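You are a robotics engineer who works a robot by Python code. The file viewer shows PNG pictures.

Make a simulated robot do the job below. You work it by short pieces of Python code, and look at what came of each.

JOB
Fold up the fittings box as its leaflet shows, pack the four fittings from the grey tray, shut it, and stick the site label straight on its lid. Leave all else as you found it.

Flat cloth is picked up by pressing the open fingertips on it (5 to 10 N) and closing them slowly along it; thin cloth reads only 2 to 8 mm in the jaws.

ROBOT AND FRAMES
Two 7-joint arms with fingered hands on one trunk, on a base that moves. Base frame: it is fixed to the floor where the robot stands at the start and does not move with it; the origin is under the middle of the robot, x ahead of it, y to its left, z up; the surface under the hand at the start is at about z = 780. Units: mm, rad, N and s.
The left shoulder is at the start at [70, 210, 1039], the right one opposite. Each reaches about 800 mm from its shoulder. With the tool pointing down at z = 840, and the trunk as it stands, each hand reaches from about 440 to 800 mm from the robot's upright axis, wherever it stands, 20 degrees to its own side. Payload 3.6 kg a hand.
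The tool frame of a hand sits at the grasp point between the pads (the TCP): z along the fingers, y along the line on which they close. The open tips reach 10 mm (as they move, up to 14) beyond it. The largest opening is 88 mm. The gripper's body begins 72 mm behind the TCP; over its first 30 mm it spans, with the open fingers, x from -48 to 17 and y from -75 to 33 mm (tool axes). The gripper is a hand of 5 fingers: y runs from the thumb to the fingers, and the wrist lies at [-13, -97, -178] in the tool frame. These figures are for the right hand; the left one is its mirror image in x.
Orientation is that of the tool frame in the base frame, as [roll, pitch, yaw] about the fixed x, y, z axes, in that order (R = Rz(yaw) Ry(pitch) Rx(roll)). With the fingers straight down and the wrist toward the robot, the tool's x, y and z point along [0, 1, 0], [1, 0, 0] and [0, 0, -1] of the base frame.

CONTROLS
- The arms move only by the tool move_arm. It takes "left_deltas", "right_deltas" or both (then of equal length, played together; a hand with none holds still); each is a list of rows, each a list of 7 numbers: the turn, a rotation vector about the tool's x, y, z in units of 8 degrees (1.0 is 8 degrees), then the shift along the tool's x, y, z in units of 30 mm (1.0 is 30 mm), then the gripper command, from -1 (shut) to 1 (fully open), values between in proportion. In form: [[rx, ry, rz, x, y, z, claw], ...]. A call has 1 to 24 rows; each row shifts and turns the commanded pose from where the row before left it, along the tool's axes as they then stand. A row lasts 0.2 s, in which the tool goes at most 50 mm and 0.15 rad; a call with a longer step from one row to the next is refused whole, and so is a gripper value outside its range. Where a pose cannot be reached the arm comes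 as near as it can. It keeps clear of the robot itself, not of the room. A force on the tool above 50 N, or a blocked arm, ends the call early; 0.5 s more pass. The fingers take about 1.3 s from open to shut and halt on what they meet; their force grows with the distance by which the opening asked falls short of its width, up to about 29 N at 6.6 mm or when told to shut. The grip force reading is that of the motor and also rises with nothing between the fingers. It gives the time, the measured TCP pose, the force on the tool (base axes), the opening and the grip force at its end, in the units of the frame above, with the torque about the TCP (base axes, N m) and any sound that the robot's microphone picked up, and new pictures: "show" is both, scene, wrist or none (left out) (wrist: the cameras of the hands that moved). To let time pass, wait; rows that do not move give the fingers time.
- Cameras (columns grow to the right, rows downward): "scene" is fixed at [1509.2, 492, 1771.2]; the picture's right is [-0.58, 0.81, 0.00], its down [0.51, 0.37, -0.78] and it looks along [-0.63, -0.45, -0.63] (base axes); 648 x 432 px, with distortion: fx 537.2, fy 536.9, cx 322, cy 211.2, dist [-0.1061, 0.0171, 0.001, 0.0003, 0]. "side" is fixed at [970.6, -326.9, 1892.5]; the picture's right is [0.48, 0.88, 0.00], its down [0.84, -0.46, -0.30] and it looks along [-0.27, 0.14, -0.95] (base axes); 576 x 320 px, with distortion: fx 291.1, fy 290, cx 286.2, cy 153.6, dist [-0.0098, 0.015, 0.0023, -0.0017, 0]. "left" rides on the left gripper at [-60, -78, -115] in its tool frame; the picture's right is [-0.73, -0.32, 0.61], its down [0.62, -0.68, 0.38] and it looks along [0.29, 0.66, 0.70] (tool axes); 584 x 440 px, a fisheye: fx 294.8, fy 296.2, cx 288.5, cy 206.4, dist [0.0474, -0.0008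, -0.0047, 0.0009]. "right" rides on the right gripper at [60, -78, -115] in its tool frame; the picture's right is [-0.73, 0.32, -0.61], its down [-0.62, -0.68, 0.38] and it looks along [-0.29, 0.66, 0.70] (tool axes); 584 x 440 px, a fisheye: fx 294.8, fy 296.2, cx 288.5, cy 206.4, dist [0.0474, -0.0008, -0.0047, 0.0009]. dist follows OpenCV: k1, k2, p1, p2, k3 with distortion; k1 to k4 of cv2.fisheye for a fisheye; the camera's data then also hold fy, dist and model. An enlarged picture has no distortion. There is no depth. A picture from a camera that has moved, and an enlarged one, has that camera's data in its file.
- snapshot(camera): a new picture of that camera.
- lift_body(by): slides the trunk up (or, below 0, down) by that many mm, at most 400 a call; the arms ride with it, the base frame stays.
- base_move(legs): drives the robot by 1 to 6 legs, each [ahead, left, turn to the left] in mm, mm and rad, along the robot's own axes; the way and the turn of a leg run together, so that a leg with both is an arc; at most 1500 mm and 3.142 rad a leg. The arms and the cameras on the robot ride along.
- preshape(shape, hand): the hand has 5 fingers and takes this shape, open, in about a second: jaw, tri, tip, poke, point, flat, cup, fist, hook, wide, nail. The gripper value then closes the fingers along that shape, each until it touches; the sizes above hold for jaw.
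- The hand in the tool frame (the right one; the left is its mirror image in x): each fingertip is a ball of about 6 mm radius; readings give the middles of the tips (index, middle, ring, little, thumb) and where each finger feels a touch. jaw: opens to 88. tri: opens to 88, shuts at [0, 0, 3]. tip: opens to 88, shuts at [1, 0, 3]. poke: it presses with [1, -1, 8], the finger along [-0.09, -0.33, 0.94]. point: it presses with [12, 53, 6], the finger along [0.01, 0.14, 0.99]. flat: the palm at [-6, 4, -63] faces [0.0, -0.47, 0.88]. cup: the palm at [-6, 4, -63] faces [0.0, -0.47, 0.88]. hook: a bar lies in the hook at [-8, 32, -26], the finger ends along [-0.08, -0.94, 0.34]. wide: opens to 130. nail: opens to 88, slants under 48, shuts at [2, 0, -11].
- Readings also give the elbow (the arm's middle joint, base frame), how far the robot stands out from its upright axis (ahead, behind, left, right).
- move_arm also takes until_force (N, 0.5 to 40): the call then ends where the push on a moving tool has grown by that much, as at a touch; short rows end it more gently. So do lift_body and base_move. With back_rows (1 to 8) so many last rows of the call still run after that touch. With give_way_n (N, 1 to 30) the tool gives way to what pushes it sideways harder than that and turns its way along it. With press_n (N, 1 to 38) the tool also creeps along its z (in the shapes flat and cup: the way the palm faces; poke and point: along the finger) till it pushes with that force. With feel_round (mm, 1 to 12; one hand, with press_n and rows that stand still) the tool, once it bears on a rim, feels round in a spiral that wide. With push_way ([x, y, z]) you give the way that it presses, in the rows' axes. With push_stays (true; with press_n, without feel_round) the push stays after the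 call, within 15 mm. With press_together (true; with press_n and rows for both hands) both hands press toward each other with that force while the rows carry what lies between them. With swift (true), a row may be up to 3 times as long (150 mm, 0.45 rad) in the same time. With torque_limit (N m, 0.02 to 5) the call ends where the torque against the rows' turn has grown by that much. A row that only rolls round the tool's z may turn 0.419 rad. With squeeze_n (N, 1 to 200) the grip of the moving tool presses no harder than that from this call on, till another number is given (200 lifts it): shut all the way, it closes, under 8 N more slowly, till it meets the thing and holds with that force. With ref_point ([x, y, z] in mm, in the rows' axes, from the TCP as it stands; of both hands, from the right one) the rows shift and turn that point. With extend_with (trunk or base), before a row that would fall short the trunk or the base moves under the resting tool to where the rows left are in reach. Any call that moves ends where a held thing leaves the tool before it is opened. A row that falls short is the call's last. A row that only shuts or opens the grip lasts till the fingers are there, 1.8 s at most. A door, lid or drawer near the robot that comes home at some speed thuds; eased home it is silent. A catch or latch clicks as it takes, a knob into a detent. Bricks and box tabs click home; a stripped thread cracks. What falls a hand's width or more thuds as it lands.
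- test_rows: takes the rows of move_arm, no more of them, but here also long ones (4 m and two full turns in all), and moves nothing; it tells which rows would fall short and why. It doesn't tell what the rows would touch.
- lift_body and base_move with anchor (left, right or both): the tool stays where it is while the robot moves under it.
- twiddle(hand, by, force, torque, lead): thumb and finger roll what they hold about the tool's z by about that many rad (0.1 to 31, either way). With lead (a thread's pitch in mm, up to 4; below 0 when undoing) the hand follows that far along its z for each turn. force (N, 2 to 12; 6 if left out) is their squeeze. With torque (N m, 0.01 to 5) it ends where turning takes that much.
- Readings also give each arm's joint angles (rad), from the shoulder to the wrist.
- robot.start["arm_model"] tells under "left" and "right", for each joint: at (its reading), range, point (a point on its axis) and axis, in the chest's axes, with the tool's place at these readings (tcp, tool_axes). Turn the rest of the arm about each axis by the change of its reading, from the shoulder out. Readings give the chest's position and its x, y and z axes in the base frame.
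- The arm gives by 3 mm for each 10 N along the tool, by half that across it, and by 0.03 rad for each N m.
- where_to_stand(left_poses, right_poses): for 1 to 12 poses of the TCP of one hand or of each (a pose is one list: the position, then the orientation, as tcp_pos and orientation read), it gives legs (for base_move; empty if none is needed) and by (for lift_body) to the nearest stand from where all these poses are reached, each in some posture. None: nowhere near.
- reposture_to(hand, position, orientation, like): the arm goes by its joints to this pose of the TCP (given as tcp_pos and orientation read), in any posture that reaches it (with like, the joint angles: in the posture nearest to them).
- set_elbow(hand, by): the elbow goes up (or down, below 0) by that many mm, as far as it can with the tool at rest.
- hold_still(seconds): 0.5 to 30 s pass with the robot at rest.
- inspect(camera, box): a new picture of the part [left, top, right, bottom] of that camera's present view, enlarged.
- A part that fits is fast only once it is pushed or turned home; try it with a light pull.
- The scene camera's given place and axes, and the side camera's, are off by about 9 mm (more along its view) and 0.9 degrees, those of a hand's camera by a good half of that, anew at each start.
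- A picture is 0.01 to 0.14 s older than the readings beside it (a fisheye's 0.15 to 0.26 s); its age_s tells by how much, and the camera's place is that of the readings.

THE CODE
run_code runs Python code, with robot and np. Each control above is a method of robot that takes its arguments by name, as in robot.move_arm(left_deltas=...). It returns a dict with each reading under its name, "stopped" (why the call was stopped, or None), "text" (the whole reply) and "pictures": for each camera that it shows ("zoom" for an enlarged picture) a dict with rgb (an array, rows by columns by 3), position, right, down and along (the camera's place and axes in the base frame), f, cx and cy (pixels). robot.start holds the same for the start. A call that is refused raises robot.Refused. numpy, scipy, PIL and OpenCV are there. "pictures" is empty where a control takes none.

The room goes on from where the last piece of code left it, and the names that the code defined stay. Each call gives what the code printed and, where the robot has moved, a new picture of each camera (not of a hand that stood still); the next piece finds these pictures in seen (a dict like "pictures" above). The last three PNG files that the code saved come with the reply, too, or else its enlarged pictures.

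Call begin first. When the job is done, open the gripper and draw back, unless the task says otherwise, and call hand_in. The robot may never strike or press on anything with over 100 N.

Request:
begin()

```text
The code runs in /workdir/runs/start0.
t: 0.0
left_tcp_pos: [532.3, 196.5, 1028.8]
left_orientation: [-3.139, -0.001, 1.572]
left_force: [-0.3, 0.5, 0.4]
left_moment: [-0.02, -0.03, 0.0]
left_grip_width: 87.6
left_gripper_force: 0.1
left_shape: jaw
left_fingertips: [[-5.3, 49.3, 2.5], [9.7, 50.1, 2.6], [22.2, 50.4, 0.1], [36.1, 48.7, -16.4], [-0.2, -50.2, 1.4]]
left_joint angles: [2.066, 0.902, -1.648, 1.876, 1.421, -1.412, 0.99]
left_elbow: [257.2, 434.1, 1136.4]
right_tcp_pos: [499.7, -270.9, 1016.6]
right_orientation: [-3.14, 0.0, 1.571]
right_force: [0.3, -0.3, 0.1]
right_moment: [-0.01, -0.02, 0.02]
right_grip_width: 87.9
right_gripper_force: 0.1
right_shape: jaw
right_fingertips: [[4.7, 48.9, 2.0], [-9.2, 50.2, 2.7], [-22.2, 50.4, 0.3], [-36.0, 48.1, -15.7], [0.6, -50.0, 1.4]]
right_joint angles: [-0.302, 2.246, 0.499, 2.0, 1.728, -0.925, 0.846]
right_elbow: [153.5, -442.6, 1224.2]
trunk travel left (down, up): [-575.0, 365.0]
robot x, y, heading: [-1.6, 1.6, -0.001]
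stands out: [597.0, 267.0, 500.0, 520.0]
chest position: [3.1, -0.3, 1038.4]
chest axes: [[1.0, 0.0, -0.0024], [0.0, 1.0, 0.0002], [0.0024, -0.0002, 1.0]]
at 0 s; pictures: scene, right, left, side
```

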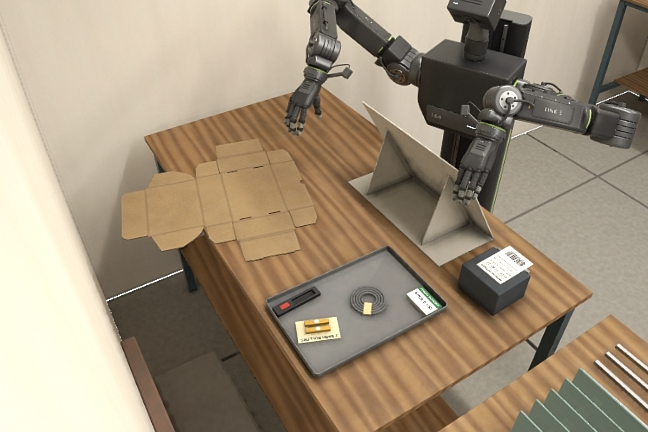

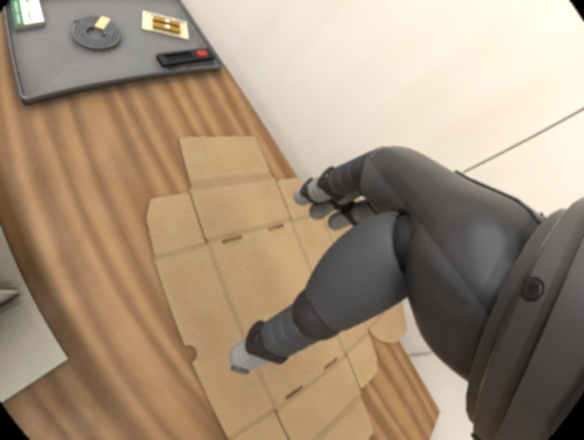

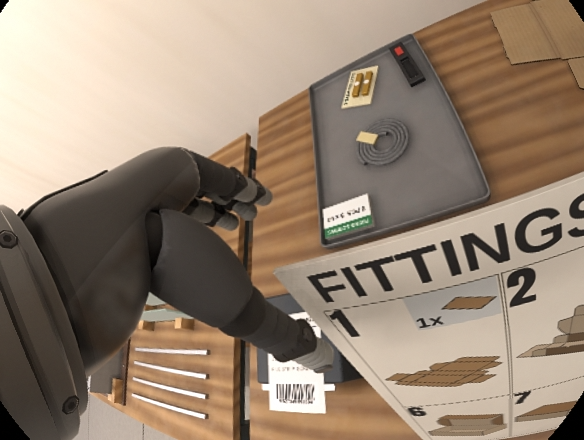

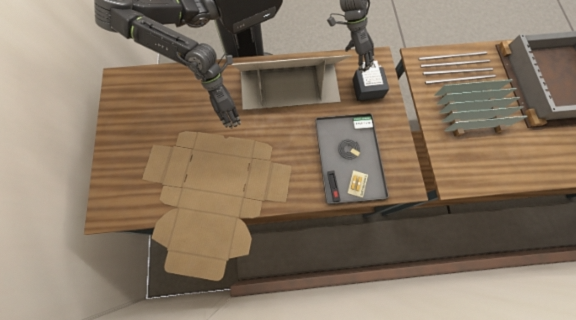

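```python
import numpy as np, cv2, json
from PIL import Image
print(robot.start.keys())
for k,v in robot.start['pictures'].items():
    print(k,{a:(b if a!='rgb' else b.shape) for a,b in v.items()})
print(json.dumps(robot.start['arm_model'],default=lambda o:np.array(o).tolist()))
r=robot.inspect(camera='side',box=[130,115,310,295]); Image.fromarray(r['pictures']['zoom']['rgb']).save('a.png')
print({a:(b if a!='rgb' else b.shape) for a,b in r['pictures']['zoom'].items()})
r=robot.inspect(camera='scene',box=[110,120,330,280]); Image.fromarray(r['pictures']['zoom']['rgb']).save('b.png')
r=robot.inspect(camera='scene',box=[250,220,550,390]); Image.fromarray(r['pictures']['zoom']['rgb']).save('c.png')
```

```text
dict_keys(['stopped', 'text', 't', 'left_tcp_pos', 'left_orientation', 'left_force', 'left_moment', 'left_grip_width', 'left_gripper_force', 'left_shape', 'left_fingertips', 'left_joint angles', 'left_elbow', 'right_tcp_pos', 'right_orientation', 'right_force', 'right_moment', 'right_grip_width', 'right_gripper_force', 'right_shape', 'right_fingertips', 'right_joint angles', 'right_elbow', 'trunk travel left (down, up)', 'robot x, y, heading', 'stands out', 'chest position', 'chest axes', 'pictures', 'arm_model'])
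scene {'position': array([1509.2,  492. , 1771.2]), 'right': array([-0.5849,  0.8111,  0.    ]), 'down': array([ 0.511 ,  0.3685, -0.7766]), 'along': array([-0.6298, -0.4542, -0.63  ]), 'f': 537.2, 'cx': 322.0, 'cy': 211.2, 'fy': 536.9, 'dist': array([-0.1061,  0.0171,  0.001 ,  0.0003,  0.    ]), 'model': 'radial', 'age_s': 0.095, 'rgb': (432, 648, 3)}
right {'position': array([ 422.3, -210.3, 1129.3]), 'right': array([ 0.3249, -0.7256,  0.6065]), 'down': array([-0.6813, -0.6244, -0.382 ]), 'along': array([ 0.6559, -0.2891, -0.6973]), 'f': 294.8, 'cx': 288.5, 'cy': 206.4, 'fy': 296.2, 'dist': array([ 0.0474, -0.0008, -0.0047,  0.0009]), 'model': 'fisheye', 'age_s': 0.214, 'rgb': (440, 584, 3)}
left {'position': array([ 455.6,  138.2, 1144.3]), 'right': array([-0.3232, -0.7253, -0.6078]), 'down': array([-0.6815,  0.6241, -0.3822]), 'along': array([ 0.6565,  0.2907, -0.6961]), 'f': 294.8, 'cx': 288.5, 'cy': 206.4, 'fy': 296.2, 'dist': array([ 0.0474, -0.0008, -0.0047,  0.0009]), 'model': 'fisheye', 'age_s': 0.226, 'rgb': (440, 584, 3)}
side {'position': array([ 970.6, -326.9, 1892.5]), 'right': array([0.4788, 0.8779, 0.    ]), 'down': array([ 0.8368, -0.4564, -0.3026]), 'along': array([-0.2657,  0.1449, -0.9531]), 'f': 291.1, 'cx': 286.2, 'cy': 153.6, 'fy': 290.0, 'dist': array([-0.0098,  0.015 ,  0.0023, -0.0017,  0.    ]), 'model': 'radial', 'age_s': 0.096, 'rgb': (320, 576, 3)}
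{"left": {"at": [2.06577, 0.90321, -1.64846, 1.87623, 1.42, -1.41215, 0.98873], "range": [[-1.15192, 2.96706], [-0.40143, 2.56563], [-2.56563, 2.56563], [0.03491, 2.51327], [-2.86234, 2.86234], [-1.41372, 1.41372], [-3.00197, 3.00197]], "point": [[67.5, 142.5, 0.3], [67.5, 210.5, 0.3], [117.5, 282.7, 27.5], [255.5, 433.4, 99.8], [326.1, 372.9, 129.5], [430.7, 209.6, 169.6], [463.9, 209.6, 125.8]], "axis": [[0.0, -1.0, 0.0002], [-0.4772, 0.0001, 0.8788], [-0.5441, -0.7853, -0.2953], [0.4222, 0.0479, -0.9052], [-0.5279, 0.8248, -0.2026], [-0.6652, -0.5498, -0.5052], [-0.6049, 0.0, 0.7963]], "slides": [false, false, false, false, false, false, false], "tcp": [528.2, 197.0, -7.8], "tool_axes": [[-0.0001, 1.0, -0.0001], [1.0, 0.0001, 0.0038], [0.0038, -0.0001, -1.0]]}, "right": {"at": [-0.30159, 2.24641, 0.49934, 2.00085, 1.7277, -0.92415, 0.84579], "range": [[-1.15192, 2.96706], [-0.40143, 2.56563], [-2.56563, 2.56563], [0.03491, 2.51327], [-2.86234, 2.86234], [-1.41372, 1.41372], [-3.00197, 3.00197]], "point": [[67.5, -142.2, 0.3], [67.5, -210.1, 0.3], [84.4, -281.9, 55.3], [151.6, -440.8, 186.6], [241.2, -402.1, 188.7], [396.8, -283.8, 157.0], [430.1, -283.8, 113.2]], "axis": [[0.0, -1.0, 0.0002], [-0.9556, 0.0, 0.2947], [0.1843, -0.7803, 0.5977], [-0.2557, 0.5491, 0.7957], [0.7857, 0.5976, -0.1598], [0.5963, -0.6629, 0.4528], [0.6048, 0.0, -0.7964]], "slides": [false, false, false, false, false, false, false], "tcp": [494.4, -271.2, -20.5], "tool_axes": [[-0.0002, 1.0, -0.0002], [1.0, 0.0002, 0.0037], [0.0037, -0.0002, -1.0]]}}
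{'position': array([ 970.6, -326.9, 1892.5]), 'right': array([0.4788, 0.8779, 0.    ]), 'down': array([ 0.8368, -0.4564, -0.3026]), 'along': array([-0.2657,  0.1449, -0.9531]), 'f': 515.4, 'cx': 404.9, 'cy': 68.9, 'age_s': 0.096, 'rgb': (320, 576, 3)}
at 0 s; pictures: a.png, b.png, c.png
```

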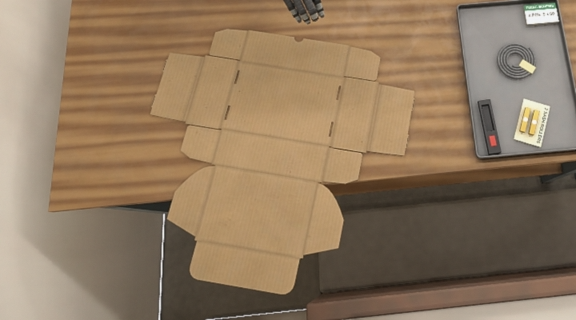

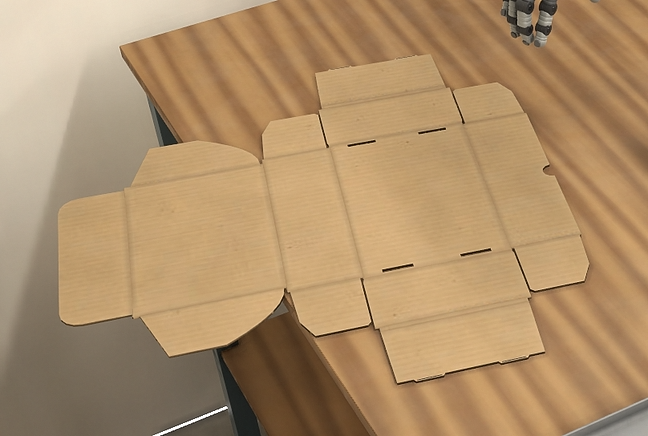

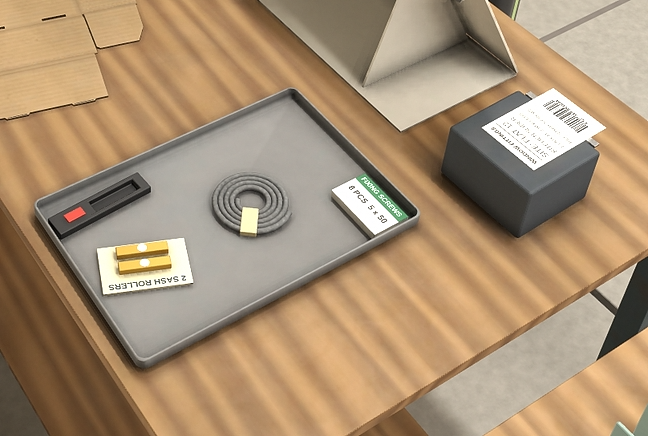

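```python
lib = r'''
import numpy as np, cv2
from PIL import Image
from scipy.spatial.transform import Rotation as Rot
np.set_printoptions(precision=1,suppress=True,linewidth=160)
def rays(cam,uv):
    uv=np.atleast_2d(np.array(uv,float))
    K=np.array([[cam['f'],0,cam['cx']],[0,cam.get('fy',cam['f']),cam['cy']],[0,0,1]])
    m=cam.get('model')
    if m=='fisheye':
        xd=(uv[:,0]-K[0,2])/K[0,0]; yd=(uv[:,1]-K[1,2])/K[1,1]
        rd=np.hypot(xd,yd); th=rd.copy(); k=cam['dist']
        for i in range(20):
            th=rd/(1+k[0]*th**2+k[1]*th**4+k[2]*th**6+k[3]*th**8)
        s=np.sin(th)/np.maximum(rd,1e-9)
        d=np.stack([xd*s,yd*s,np.cos(th)],1)
    else:
        D=np.array(cam['dist'],float) if m else np.zeros(5)
        n=cv2.undistortPoints(uv.reshape(-1,1,2),K,D).reshape(-1,2)
        d=np.c_[n,np.ones(len(n))]
    R=np.stack([cam['right'],cam['down'],cam['along']],1)
    d=d@R.T
    return d/np.linalg.norm(d,axis=1,keepdims=True)
def onz(cam,uv,z=780):
    d=rays(cam,uv); p=np.array(cam['position'])
    t=(z-p[2])/d[:,2]
    return p+d*t[:,None]
def onplane(cam,uv,p0,n):
    d=rays(cam,uv); p=np.array(cam['position']); n=np.array(n,float)
    t=((np.array(p0)-p)@n)/(d@n)
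    return p+d*t[:,None]
def proj(cam,P):
    P=np.atleast_2d(np.array(P,float))
    R=np.stack([cam['right'],cam['down'],cam['along']],1)
    c=(P-np.array(cam['position']))@R
    fx,fy=cam['f'],cam.get('fy',cam['f'])
    m=cam.get('model')
    if m=='fisheye':
        r=np.hypot(c[:,0],c[:,1]); th=np.arctan2(r,c[:,2]); k=cam['dist']
        td=th*(1+k[0]*th**2+k[1]*th**4+k[2]*th**6+k[3]*th**8)
        s=td/np.maximum(r,1e-9)
        out=np.stack([fx*c[:,0]*s+cam['cx'],fy*c[:,1]*s+cam['cy']],1)
        out[th>1.7]=-1e4
        return out
    x=c[:,0]/c[:,2]; y=c[:,1]/c[:,2]
    if m:
        k1,k2,p1,p2,k3=cam['dist']; r2=x*x+y*y
        f=1+k1*r2+k2*r2**2+k3*r2**3
        x,y=x*f+2*p1*x*y+p2*(r2+2*x*x), y*f+p1*(r2+2*y*y)+2*p2*x*y
    out=np.stack([fx*x+cam['cx'],fy*y+cam['cy']],1)
    out[c[:,2]<=0]=-1e4
    return out
def tri(obs):
    A=np.zeros((3,3));b=np.zeros(3);L=[]
    for cam,uv in obs:
        d=rays(cam,uv)[0];p=np.array(cam['position']);M=np.eye(3)-np.outer(d,d);A+=M;b+=M@p;L.append((M,p))
    X=np.linalg.solve(A,b)
    return X,[round(float(np.linalg.norm(M@(X-p))),1) for M,p in L]
def ortho(cam,x0,x1,y0,y1,z=780,s=2.0,grid=50,fn=None):
    # top view: up = +x, left = +y
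    H=int((x1-x0)*s);W=int((y1-y0)*s)
    X,Y=np.meshgrid(x1-np.arange(H)/s,y1-np.arange(W)/s,indexing='ij')
    uv=proj(cam,np.stack([X.ravel(),Y.ravel(),np.full(X.size,z)],1)).astype(np.float32)
    im=cv2.remap(np.ascontiguousarray(cam['rgb']),uv[:,0].reshape(H,W),uv[:,1].reshape(H,W),cv2.INTER_CUBIC)
    if grid:
        for x in range(int(np.ceil(x0/grid))*grid,int(x1)+1,grid):
            v=int(round((x1-x)*s)); cv2.putText(im,str(x),(2,v+4),0,0.4,(0,0,255),1)
            for y in range(int(np.ceil(y0/grid))*grid,int(y1)+1,grid):
                u=int(round((y1-y)*s)); cv2.drawMarker(im,(u,v),(0,0,255),cv2.MARKER_CROSS,7,1)
        for y in range(int(np.ceil(y0/grid))*grid,int(y1)+1,grid):
            u=int(round((y1-y)*s)); cv2.putText(im,str(y),(u-14,12),0,0.4,(0,0,255),1)
    if fn: Image.fromarray(im).save(fn)
    return im
def view(cam,target,f=800,W=900,H=700,up=(0,0,1),fn=None):
    p=np.array(cam['position'],float);a=np.array(target,float)-p;a/=np.linalg.norm(a)
    r=np.cross(a,up);r/=np.linalg.norm(r);d=np.cross(a,r)
    U,V=np.meshgrid(np.arange(W),np.arange(H))
    D=a+np.outer((U.ravel()-W/2)/f,r)+np.outer((V.ravel()-H/2)/f,d)
    uv=proj(cam,p+D*100).astype(np.float32)
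    im=cv2.remap(np.ascontiguousarray(cam['rgb']),uv[:,0].reshape(H,W),uv[:,1].reshape(H,W),cv2.INTER_CUBIC)
    if fn: Image.fromarray(im).save(fn)
    return dict(position=p,right=r,down=d,along=a,f=f,cx=W/2,cy=H/2,rgb=im)
def save(im,fn,s=1):
    if isinstance(im,dict): im=im['rgb']
    if s!=1: im=cv2.resize(np.ascontiguousarray(im),None,fx=s,fy=s,interpolation=cv2.INTER_CUBIC)
    Image.fromarray(im).save(fn)
'''
open('lib.py','w').write(lib); exec(lib)
S0=robot.start['pictures']
ortho(S0['side'],200,1100,-700,600,z=780,s=0.9,grid=100,fn='a.png')
ortho(S0['scene'],200,1100,-700,600,z=780,s=0.9,grid=100,fn='b.png')
r=robot.inspect(camera='left',box=[270,180,584,440]); save(r['pictures']['zoom'],'c.png',1.5)
```

```text
at 0 s; pictures: a.png, b.png, c.png
```

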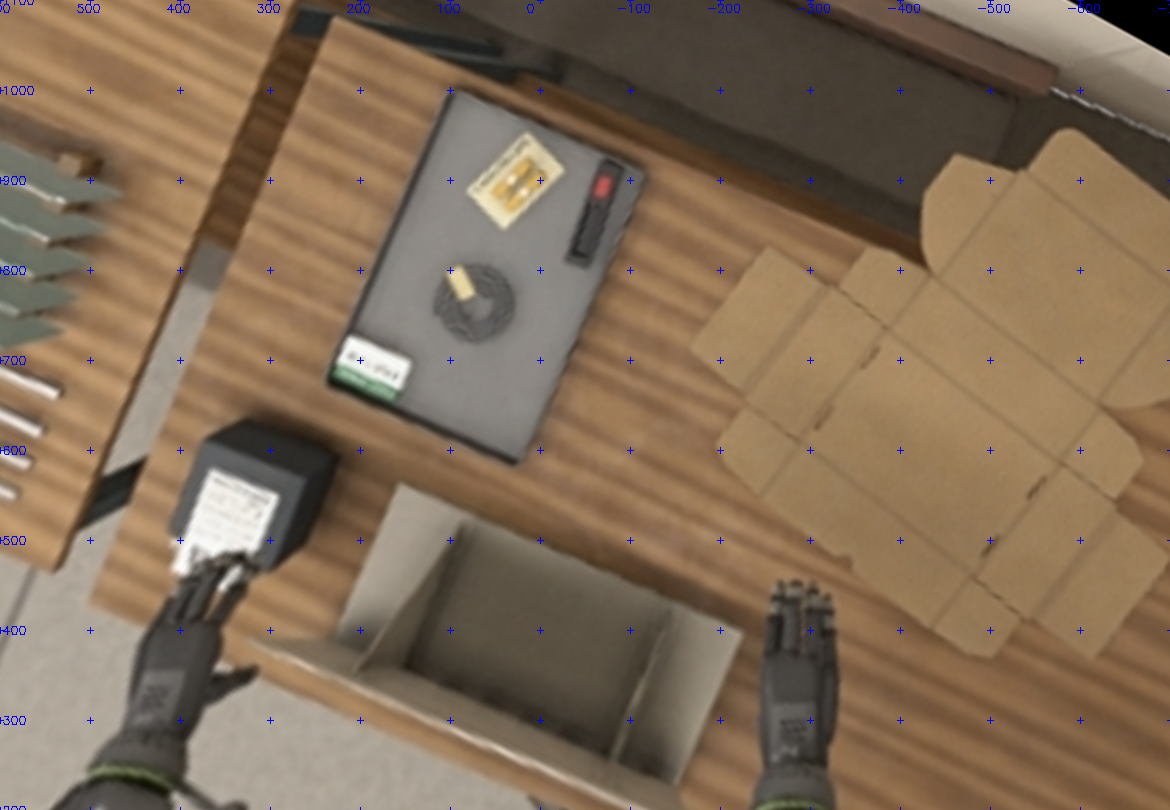

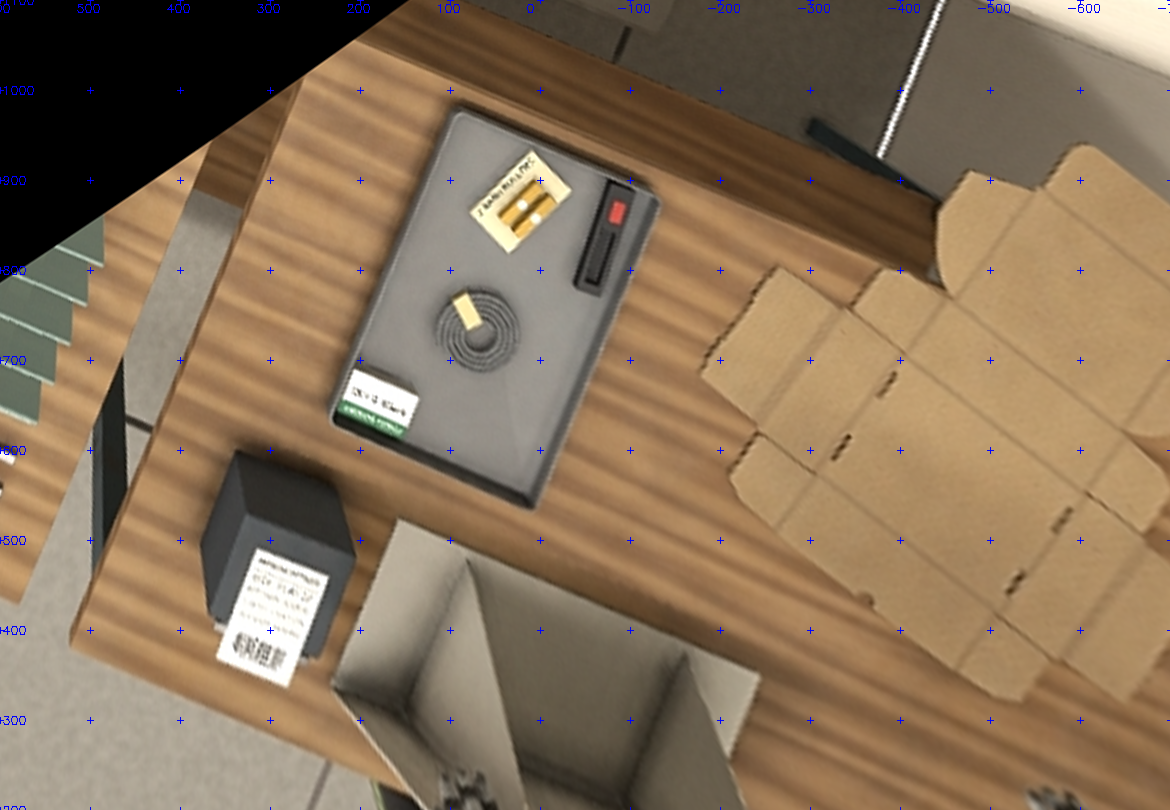

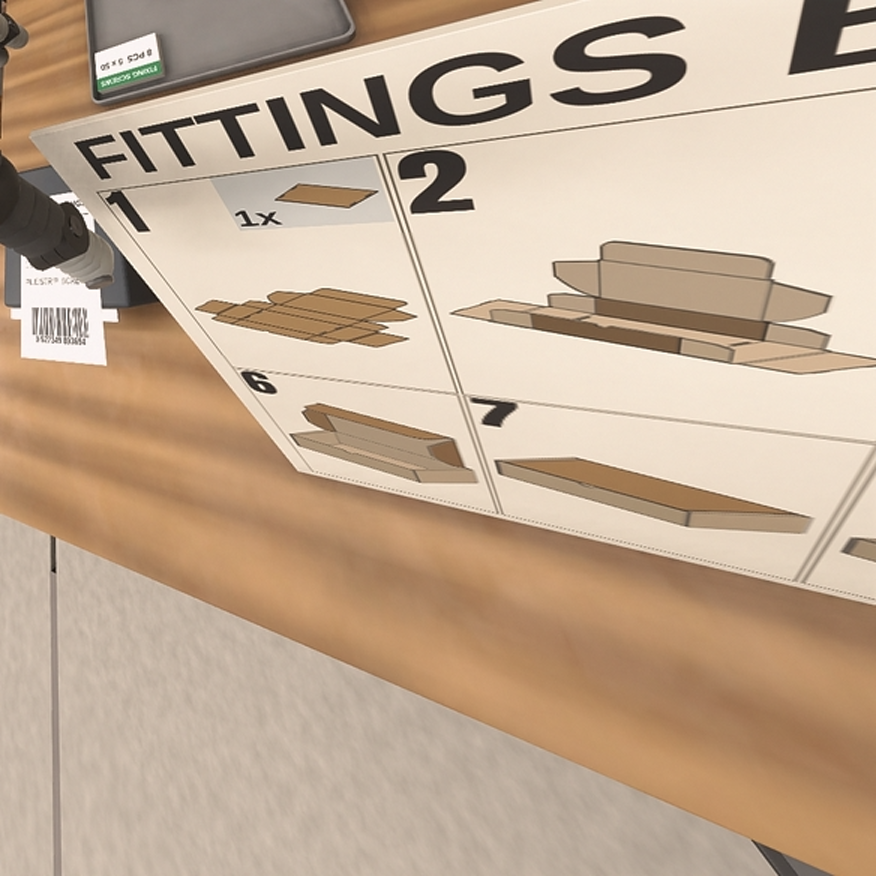

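```python
r=robot.inspect(camera='scene',box=[330,80,530,280]); Z1=r['pictures']['zoom']; save(Z1,'a.png',1.5)
r=robot.inspect(camera='side',box=[210,30,400,130]); Z2=r['pictures']['zoom']; save(Z2,'b.png',1.5)
print(tri([(S0['scene'],(363,101)),(S0['side'],(233,66))]))
print(tri([(S0['left'],(274,271)),(S0['side'],(346,57))]))
print(onz(S0['scene'],[(144,137),(321,86),(592,294)]))
print(onz(S0['side'],[(84,234),(103,68),(393,48),(427,201)]))
```

```text
(array([ 379.3, -200.8, 1076.2]), [16.0, 16.0])
(array([ 518.7,  175. , 1043.8]), [21.7, 21.7])
[[ 548.7 -989.2  780. ]
 [-148.2 -708.4  780. ]
 [ 388.5  523.6  780. ]]
[[ 577.1 -958.1  780. ]
 [ -79.3 -677.2  780. ]
 [ 448.   513.3  780. ]
 [1085.2  224.   780. ]]
at 0 s; pictures: a.png, b.png
```

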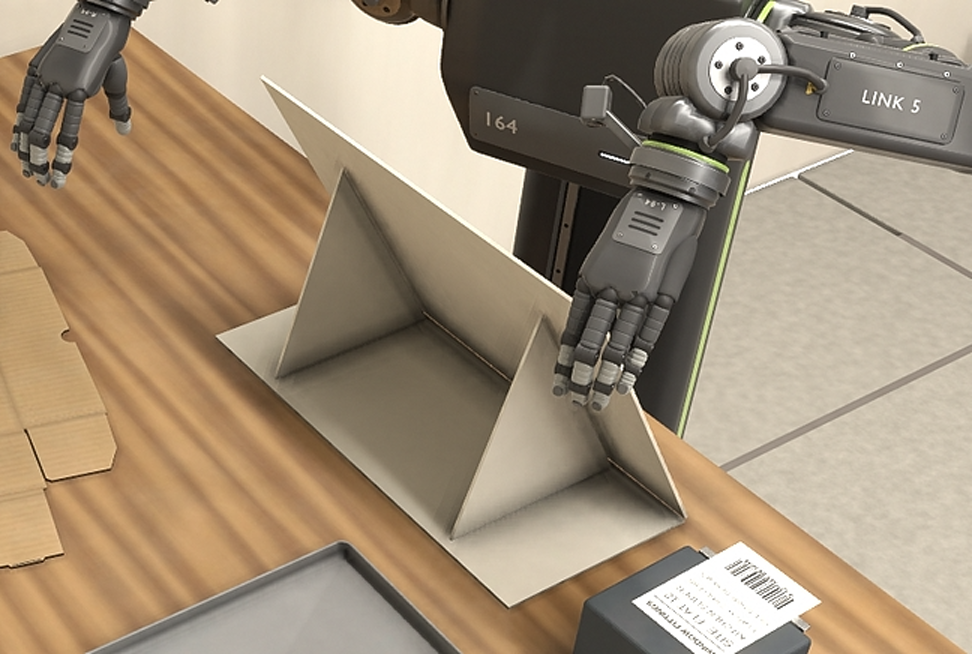

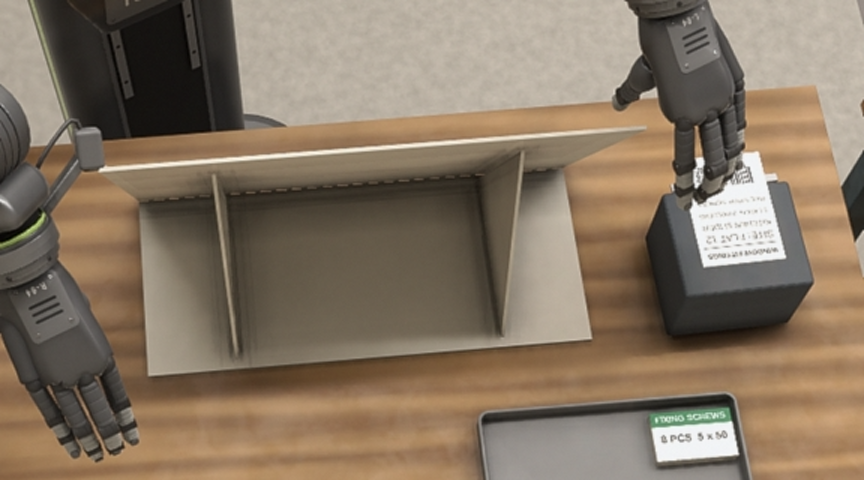

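```python
import time
lib2=r'''
ST={}
def upd(r):
    for k,v in r.items():
        if k not in('pictures','text'): ST[k]=v
    return r
def pose(h):
    return np.array(ST[h+'_tcp_pos'],float), Rot.from_euler('xyz',ST[h+'_orientation']).as_matrix()
def brief(r=None,hs=('left','right')):
    if r is not None and r.get('stopped'): print('STOPPED:',r['stopped'])
    for h in hs:
        print(h,'pos',np.array(ST[h+'_tcp_pos']),'rpy',np.round(ST[h+'_orientation'],3).tolist(),'F',np.array(ST[h+'_force']),'w',ST[h+'_grip_width'],'gf',ST[h+'_gripper_force'])
'''
exec(lib2); upd(robot.start)
r=upd(robot.lift_body(by=130)); print(r['text'])
r=upd(robot.base_move(legs=[[-420,120,0]])); print(r['text'])
```

```text
t: 2.3
left_tcp_pos: [532.4, 196.6, 1156.7]
left_orientation: [-3.139, -0.001, 1.572]
left_force: [-0.4, 0.4, 0.7]
left_moment: [0.0, 0.0, -0.01]
left_grip_width: 87.6
left_gripper_force: 0.1
left_shape: jaw
left_fingertips: [[-5.3, 49.3, 2.5], [9.7, 50.1, 2.6], [22.2, 50.4, 0.1], [36.1, 48.7, -16.4], [-0.2, -50.2, 1.4]]
left_joint angles: [2.066, 0.904, -1.649, 1.878, 1.421, -1.412, 0.99]
left_elbow: [259.1, 433.3, 1269.8]
right_tcp_pos: [500.5, -271.8, 1144.8]
right_orientation: [-3.14, 0.0, 1.571]
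right_force: [0.6, 0.1, 0.6]
right_moment: [0.01, -0.03, 0.01]
right_grip_width: 87.9
right_gripper_force: 0.1
right_shape: jaw
right_fingertips: [[4.7, 48.9, 2.0], [-9.2, 50.2, 2.7], [-22.2, 50.4, 0.3], [-36.0, 48.1, -15.7], [0.6, -50.0, 1.4]]
right_joint angles: [-0.302, 2.246, 0.497, 2.002, 1.728, -0.923, 0.846]
right_elbow: [153.1, -441.7, 1354.0]
trunk travel left (down, up): [-705.0, 235.0]
robot x, y, heading: [-1.6, 1.6, -0.001]
stands out: [597.0, 267.0, 500.0, 520.0]
chest position: [4.3, -0.2, 1168.7]
chest axes: [[1.0, 0.0, -0.0027], [0.0, 1.0, 0.0002], [0.0027, -0.0002, 1.0]]
t: 5.3
left_tcp_pos: [118.4, 314.1, 1158.6]
left_orientation: [-3.141, 0.0, 1.565]
left_force: [0.9, -0.7, 0.1]
left_moment: [0.0, 0.02, -0.01]
left_grip_width: 87.6
left_gripper_force: 0.0
left_shape: jaw
left_fingertips: [[-5.3, 49.3, 2.5], [9.7, 50.1, 2.6], [22.2, 50.4, 0.1], [36.1, 48.7, -16.4], [-0.2, -50.2, 1.4]]
left_joint angles: [2.068, 0.904, -1.649, 1.878, 1.421, -1.414, 0.99]
left_elbow: [-152.6, 554.4, 1266.0]
right_tcp_pos: [80.9, -152.3, 1146.4]
right_orientation: [-3.14, -0.001, 1.563]
right_force: [0.1, -0.6, 0.3]
right_moment: [-0.01, -0.01, -0.01]
right_grip_width: 87.9
right_gripper_force: 0.1
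right_shape: jaw
right_fingertips: [[4.7, 48.9, 2.0], [-9.2, 50.2, 2.7], [-22.2, 50.4, 0.3], [-36.0, 48.1, -15.7], [0.6, -50.0, 1.4]]
right_joint angles: [-0.298, 2.246, 0.497, 2.002, 1.73, -0.925, 0.846]
right_elbow: [-265.8, -320.5, 1356.8]
trunk travel left (down, up): [-705.0, 235.0]
robot x, y, heading: [-414.1, 121.3, -0.011]
stands out: [596.0, 267.0, 500.0, 520.0]
chest position: [-413.3, 121.8, 1168.8]
chest axes: [[1.0, -0.0071, -0.0016], [0.0071, 1.0, 0.0], [0.0016, 0.0, 1.0]]
at 5 s; pictures: scene, right, left, side
```

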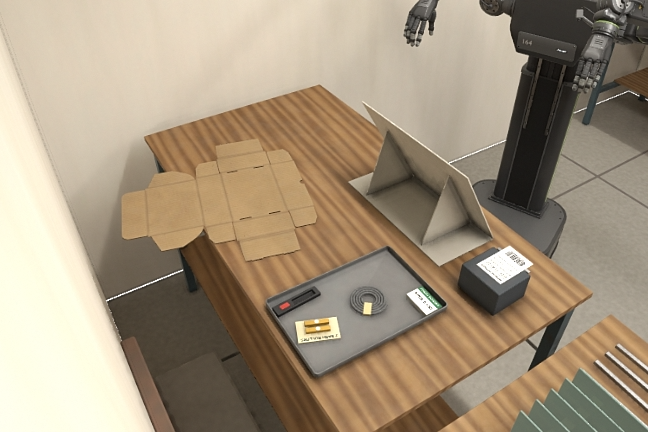

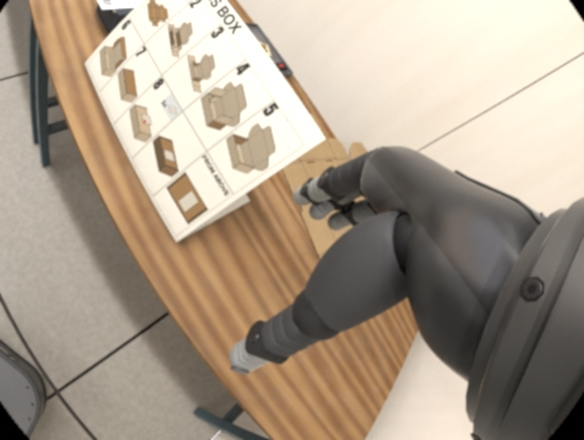

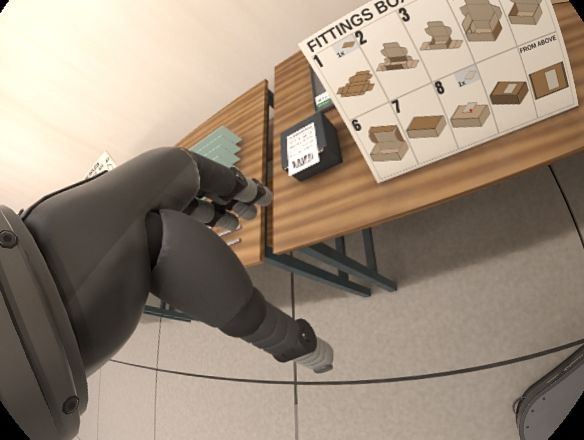

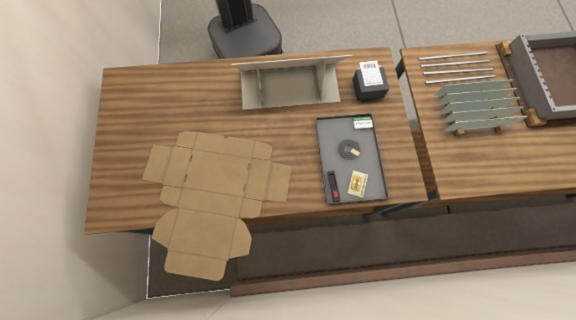

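```python
CAL=[dict(seen)]
r=upd(robot.lift_body(by=-170))
L=robot.snapshot(camera='left')['pictures']['left']
save(L,'a.png',1.5)
```

```text
at 8 s; pictures: scene, right, left, side, a.png
```

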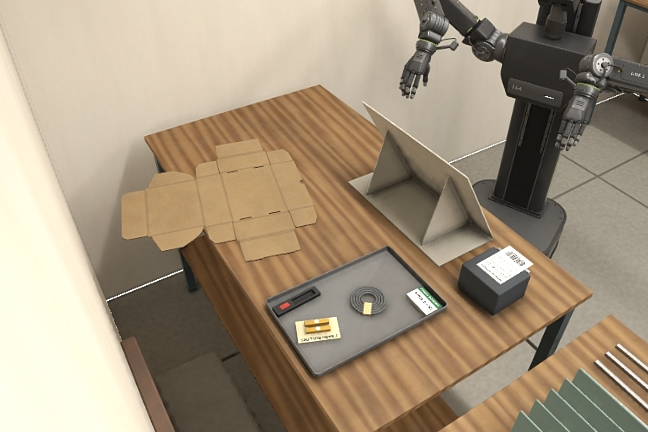

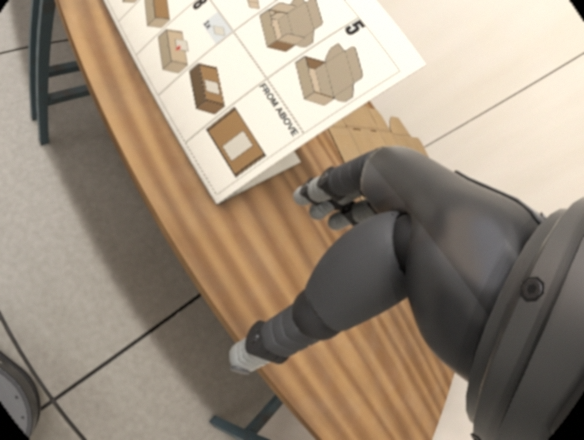

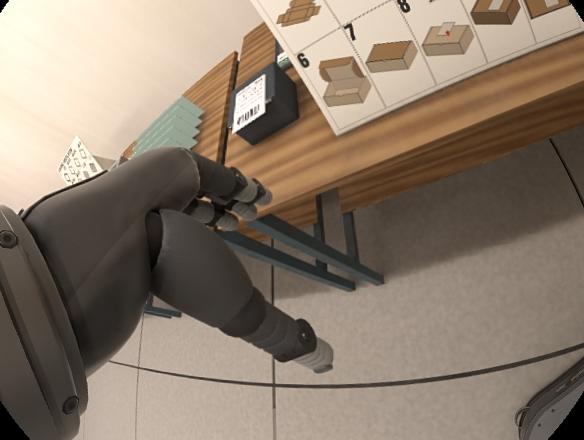

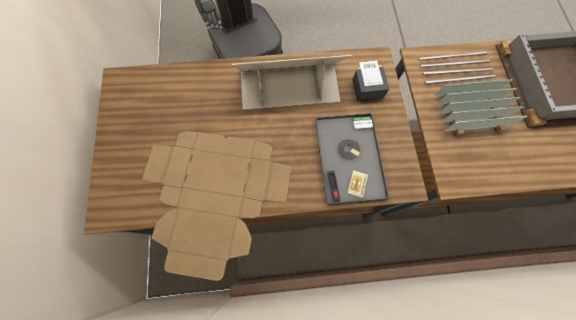

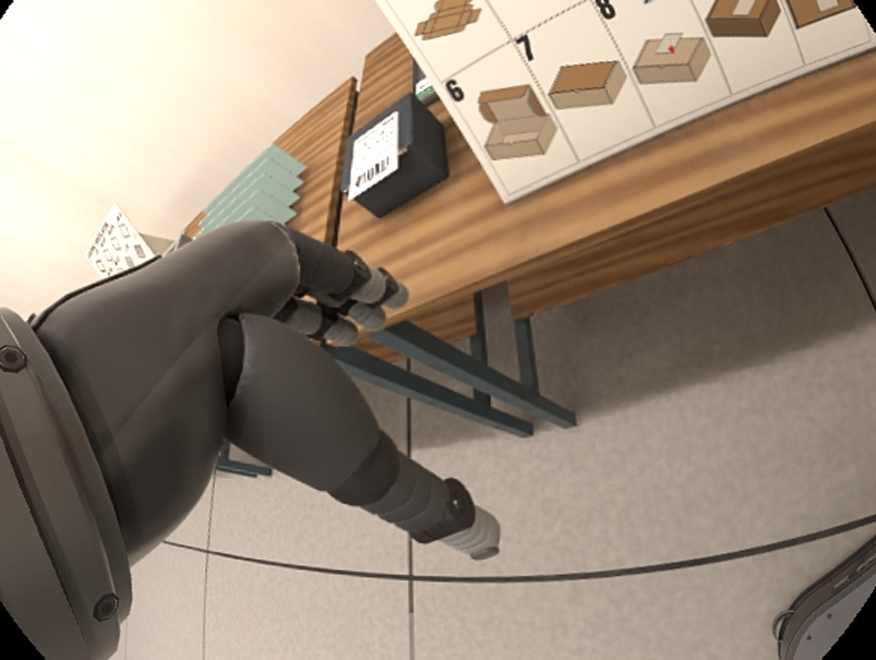

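```python
lib3=r'''
D2R=np.pi/180
R0=np.array([[0,1,0],[1,0,0],[0,0,-1]],float)
def RR(head=0,pitch=0,roll=0):
    # head: heading of tool y; pitch: fingers lean toward tool +y; roll: fingers lean toward tool +x
    return Rot.from_euler('z',head*D2R).as_matrix()@R0@Rot.from_euler('x',-pitch*D2R).as_matrix()@Rot.from_euler('y',roll*D2R).as_matrix()
GR={'left':1.0,'right':1.0}
def interp(p0,R0_,p1,R1,n):
    rv=Rot.from_matrix(R0_.T@R1).as_rotvec()
    return [(p0+(p1-p0)*i/n, R0_@Rot.from_rotvec(rv*i/n).as_matrix()) for i in range(1,n+1)]
def nsteps(p0,R0_,p1,R1,step,astep):
    a=np.linalg.norm(Rot.from_matrix(R0_.T@R1).as_rotvec())
    return max(1,int(np.ceil(np.linalg.norm(p1-p0)/step-1e-6)),int(np.ceil(a/astep-1e-6)))
def torows(p,R,path,g):
    rows=[]
    for i,(q,Q) in enumerate(path):
        rv=Rot.from_matrix(R.T@Q).as_rotvec()/(8*D2R); d=R.T@(q-p)/30
        gg=g[i] if isinstance(g,(list,tuple,np.ndarray)) else g
        rows.append([*map(float,rv),*map(float,d),float(gg)]); p,R=q,Q
    return rows
def mkpath(h,wps,step=30,astep=0.12):
    p,R=pose(h);path=[]
    for q,Q in wps:
        q=np.array(q,float) if q is not None else p; Q=R if Q is None else Q
        path+=interp(p,R,q,Q,nsteps(p,R,q,Q,step,astep)); p,R=q,Q
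    return path
def go(h,wps,g=None,step=30,astep=0.12,test=False,quiet=False,**kw):
    if g is not None and not test: GR[h]=g
    path=mkpath(h,wps,step,astep); p,R=pose(h); rows=torows(p,R,path,GR[h])
    if test:
        if len(rows)>24:
            rows=torows(p,R,mkpath(h,wps,step*len(rows)/18,astep*len(rows)/18),GR[h])
        r=robot.test_rows(**{h+'_deltas':rows}); print(r['text']); return r
    for i in range(0,len(rows),24):
        r=upd(robot.move_arm(**{h+'_deltas':rows[i:i+24]},**kw))
        extra(r)
        if r['stopped']: break
    if not quiet:
        brief(r,[h]); e=pose(h)[0]-path[-1][0]
        ea=np.linalg.norm(Rot.from_matrix(pose(h)[1].T@path[-1][1]).as_rotvec())/D2R
        if np.linalg.norm(e)>2.5 or ea>1.5: print('   err',e,'ang %.1f'%ea)
    return r
KNOWN=('t:','left_','right_','trunk travel','robot x','stands out','chest ')
def extra(r):
    for l in r['text'].split('\n'):
        if l and not l.startswith(KNOWN): print('  >>',l)
def grip(h,g,n=1,**kw):
    GR[h]=g
    r=upd(robot.move_arm(**{h+'_deltas':[[0,0,0,0,0,0,g]]*n},**kw)); extra(r); return r
def snap(c): return robot.snapshot(camera=c)['pictures'][c]
def zoom(c,box): return robot.inspect(camera=c,box=[int(b) for b in box])['pictures']['zoom']
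'''
exec(lib3)
open('lib.py','w').write(lib+lib2+lib3)
go('left',[([130,290,1060],RR(-35,35,0))],test=True)
go('left',[([130,290,1060],RR(-35,35,0))])
```

```text
every row is in reach
left fingertips at the last pose, as now bent (base frame): [[159.0, 263.0, 1086.0], [168.0, 274.0, 1086.0], [175.0, 286.0, 1088.0], [174.0, 303.0, 1100.0], [95.0, 314.0, 1030.0]]
  >> left joints allow a turn about the tool's z of: [1.571, -2.618]
left pos [ 127.8  291.  1060.6] rpy [2.529, 0.003, 0.959] F [ 0.2 -0.4  1. ] w 87.6 gf 0.0
at 11 s; pictures: scene, left, side
```

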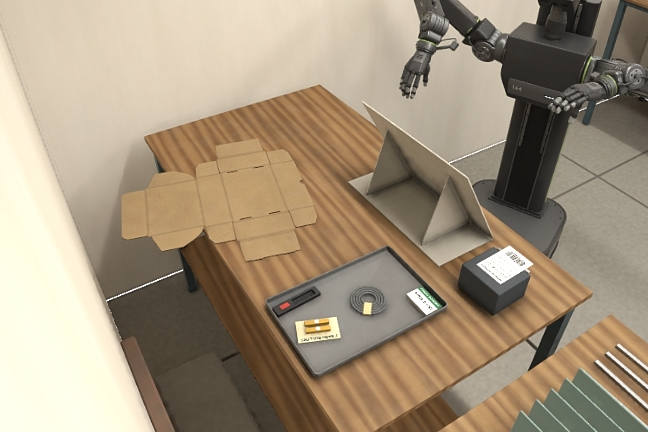

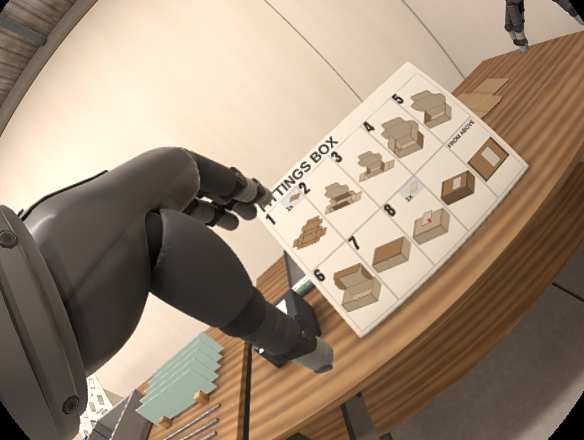

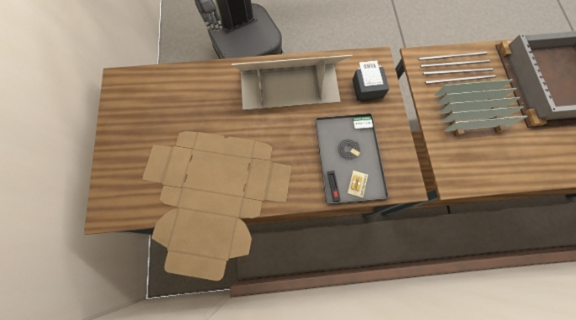

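```python
CAL.append(dict(seen))
def zview(c,uv,half,fn,f=None,W=1000,H=800,up=(0,0,1)):
    Z=zoom(c,[uv[0]-half,uv[1]-half,uv[0]+half,uv[1]+half])
    h,w=Z['rgb'].shape[:2]
    tgt=np.array(Z['position'])+rays(Z,[(w/2,h/2)])[0]*300
    print(Z['f'],h,w,Z['cx'],Z['cy'])
    return view(Z,tgt,f=f or Z['f']*1.5,W=W,H=H,fn=fn,up=up)
zview('left',(335,205),70,'a.png');zview('left',(410,130),65,'b.png');zview('left',(375,275),65,'c.png')
```

```text
1159.8 584 584 94.6 297.8
1002.4 584 584 -194.6 604.9
1118.2 584 584 -81.7 -6.9
at 11 s; pictures: a.png, b.png, c.png
```

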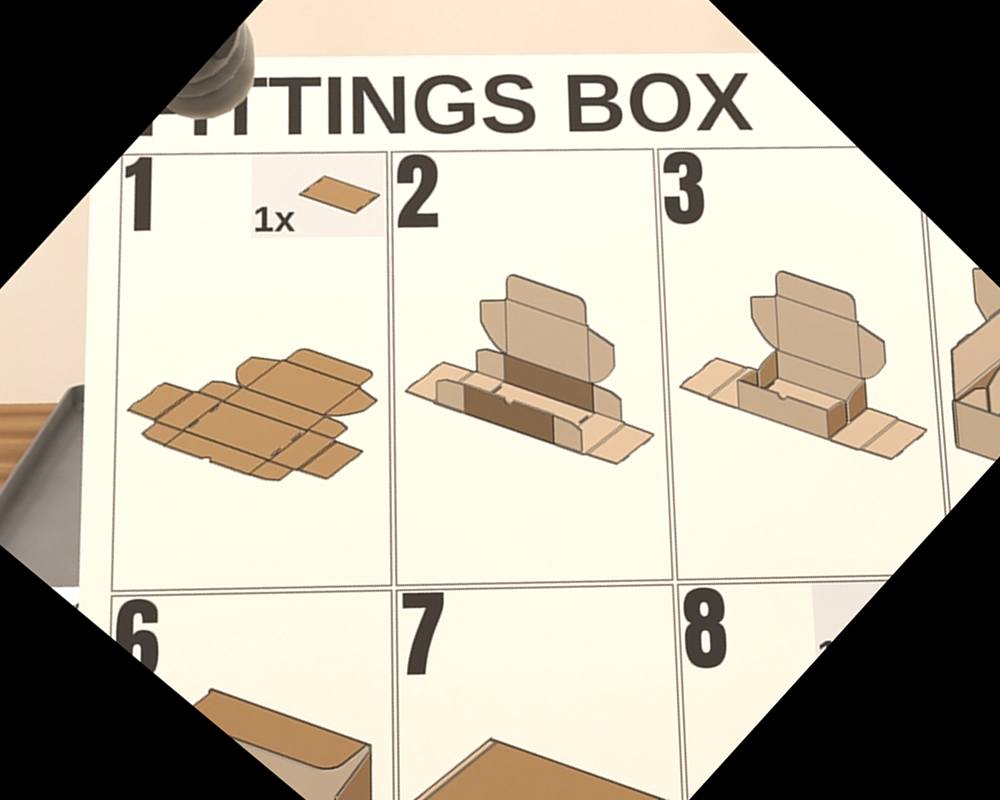

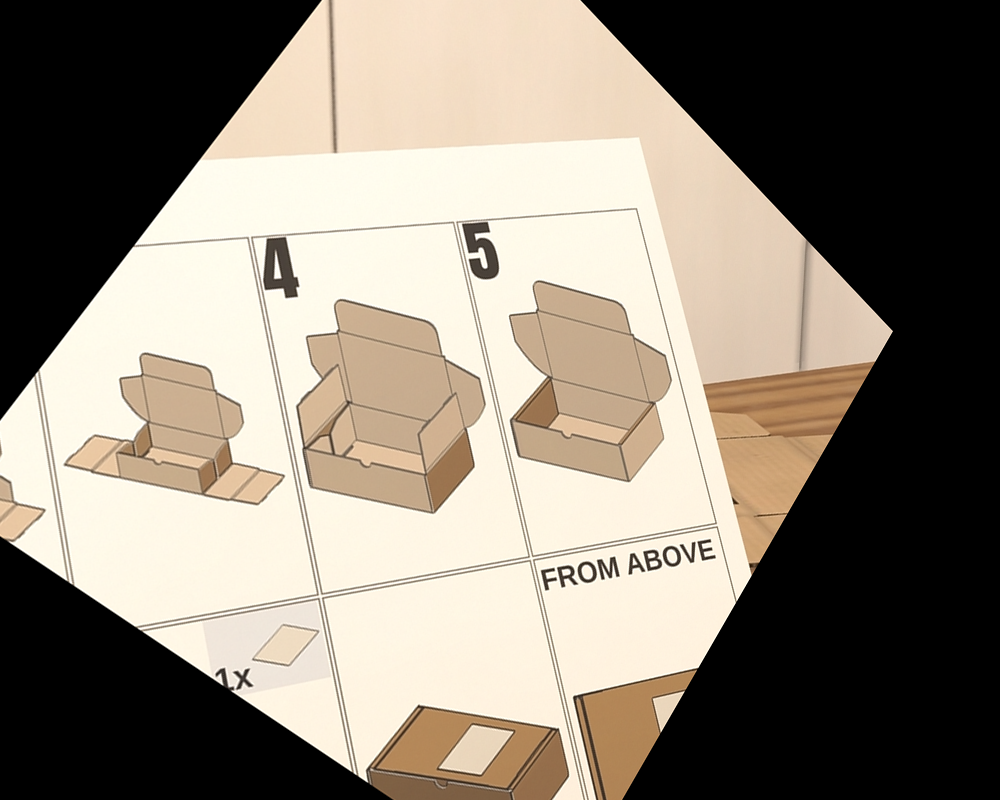

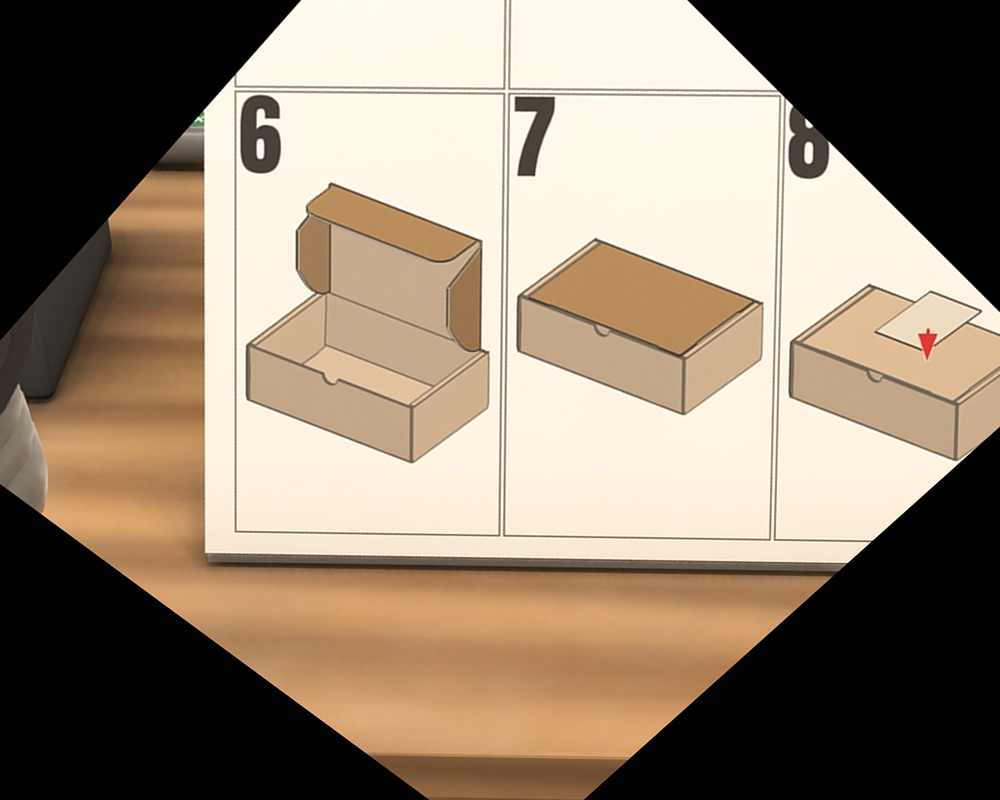

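```python
zview('left',(465,178),62,'a.png',f=1700);zview('left',(415,122),42,'b.png');zview('left',(358,180),42,'c.png')
```

```text
922.5 584 584 -375.7 407.6
1552.5 584 584 -458.6 795.3
1899.9 584 584 -177.6 472.2
at 11 s; pictures: a.png, b.png, c.png
```

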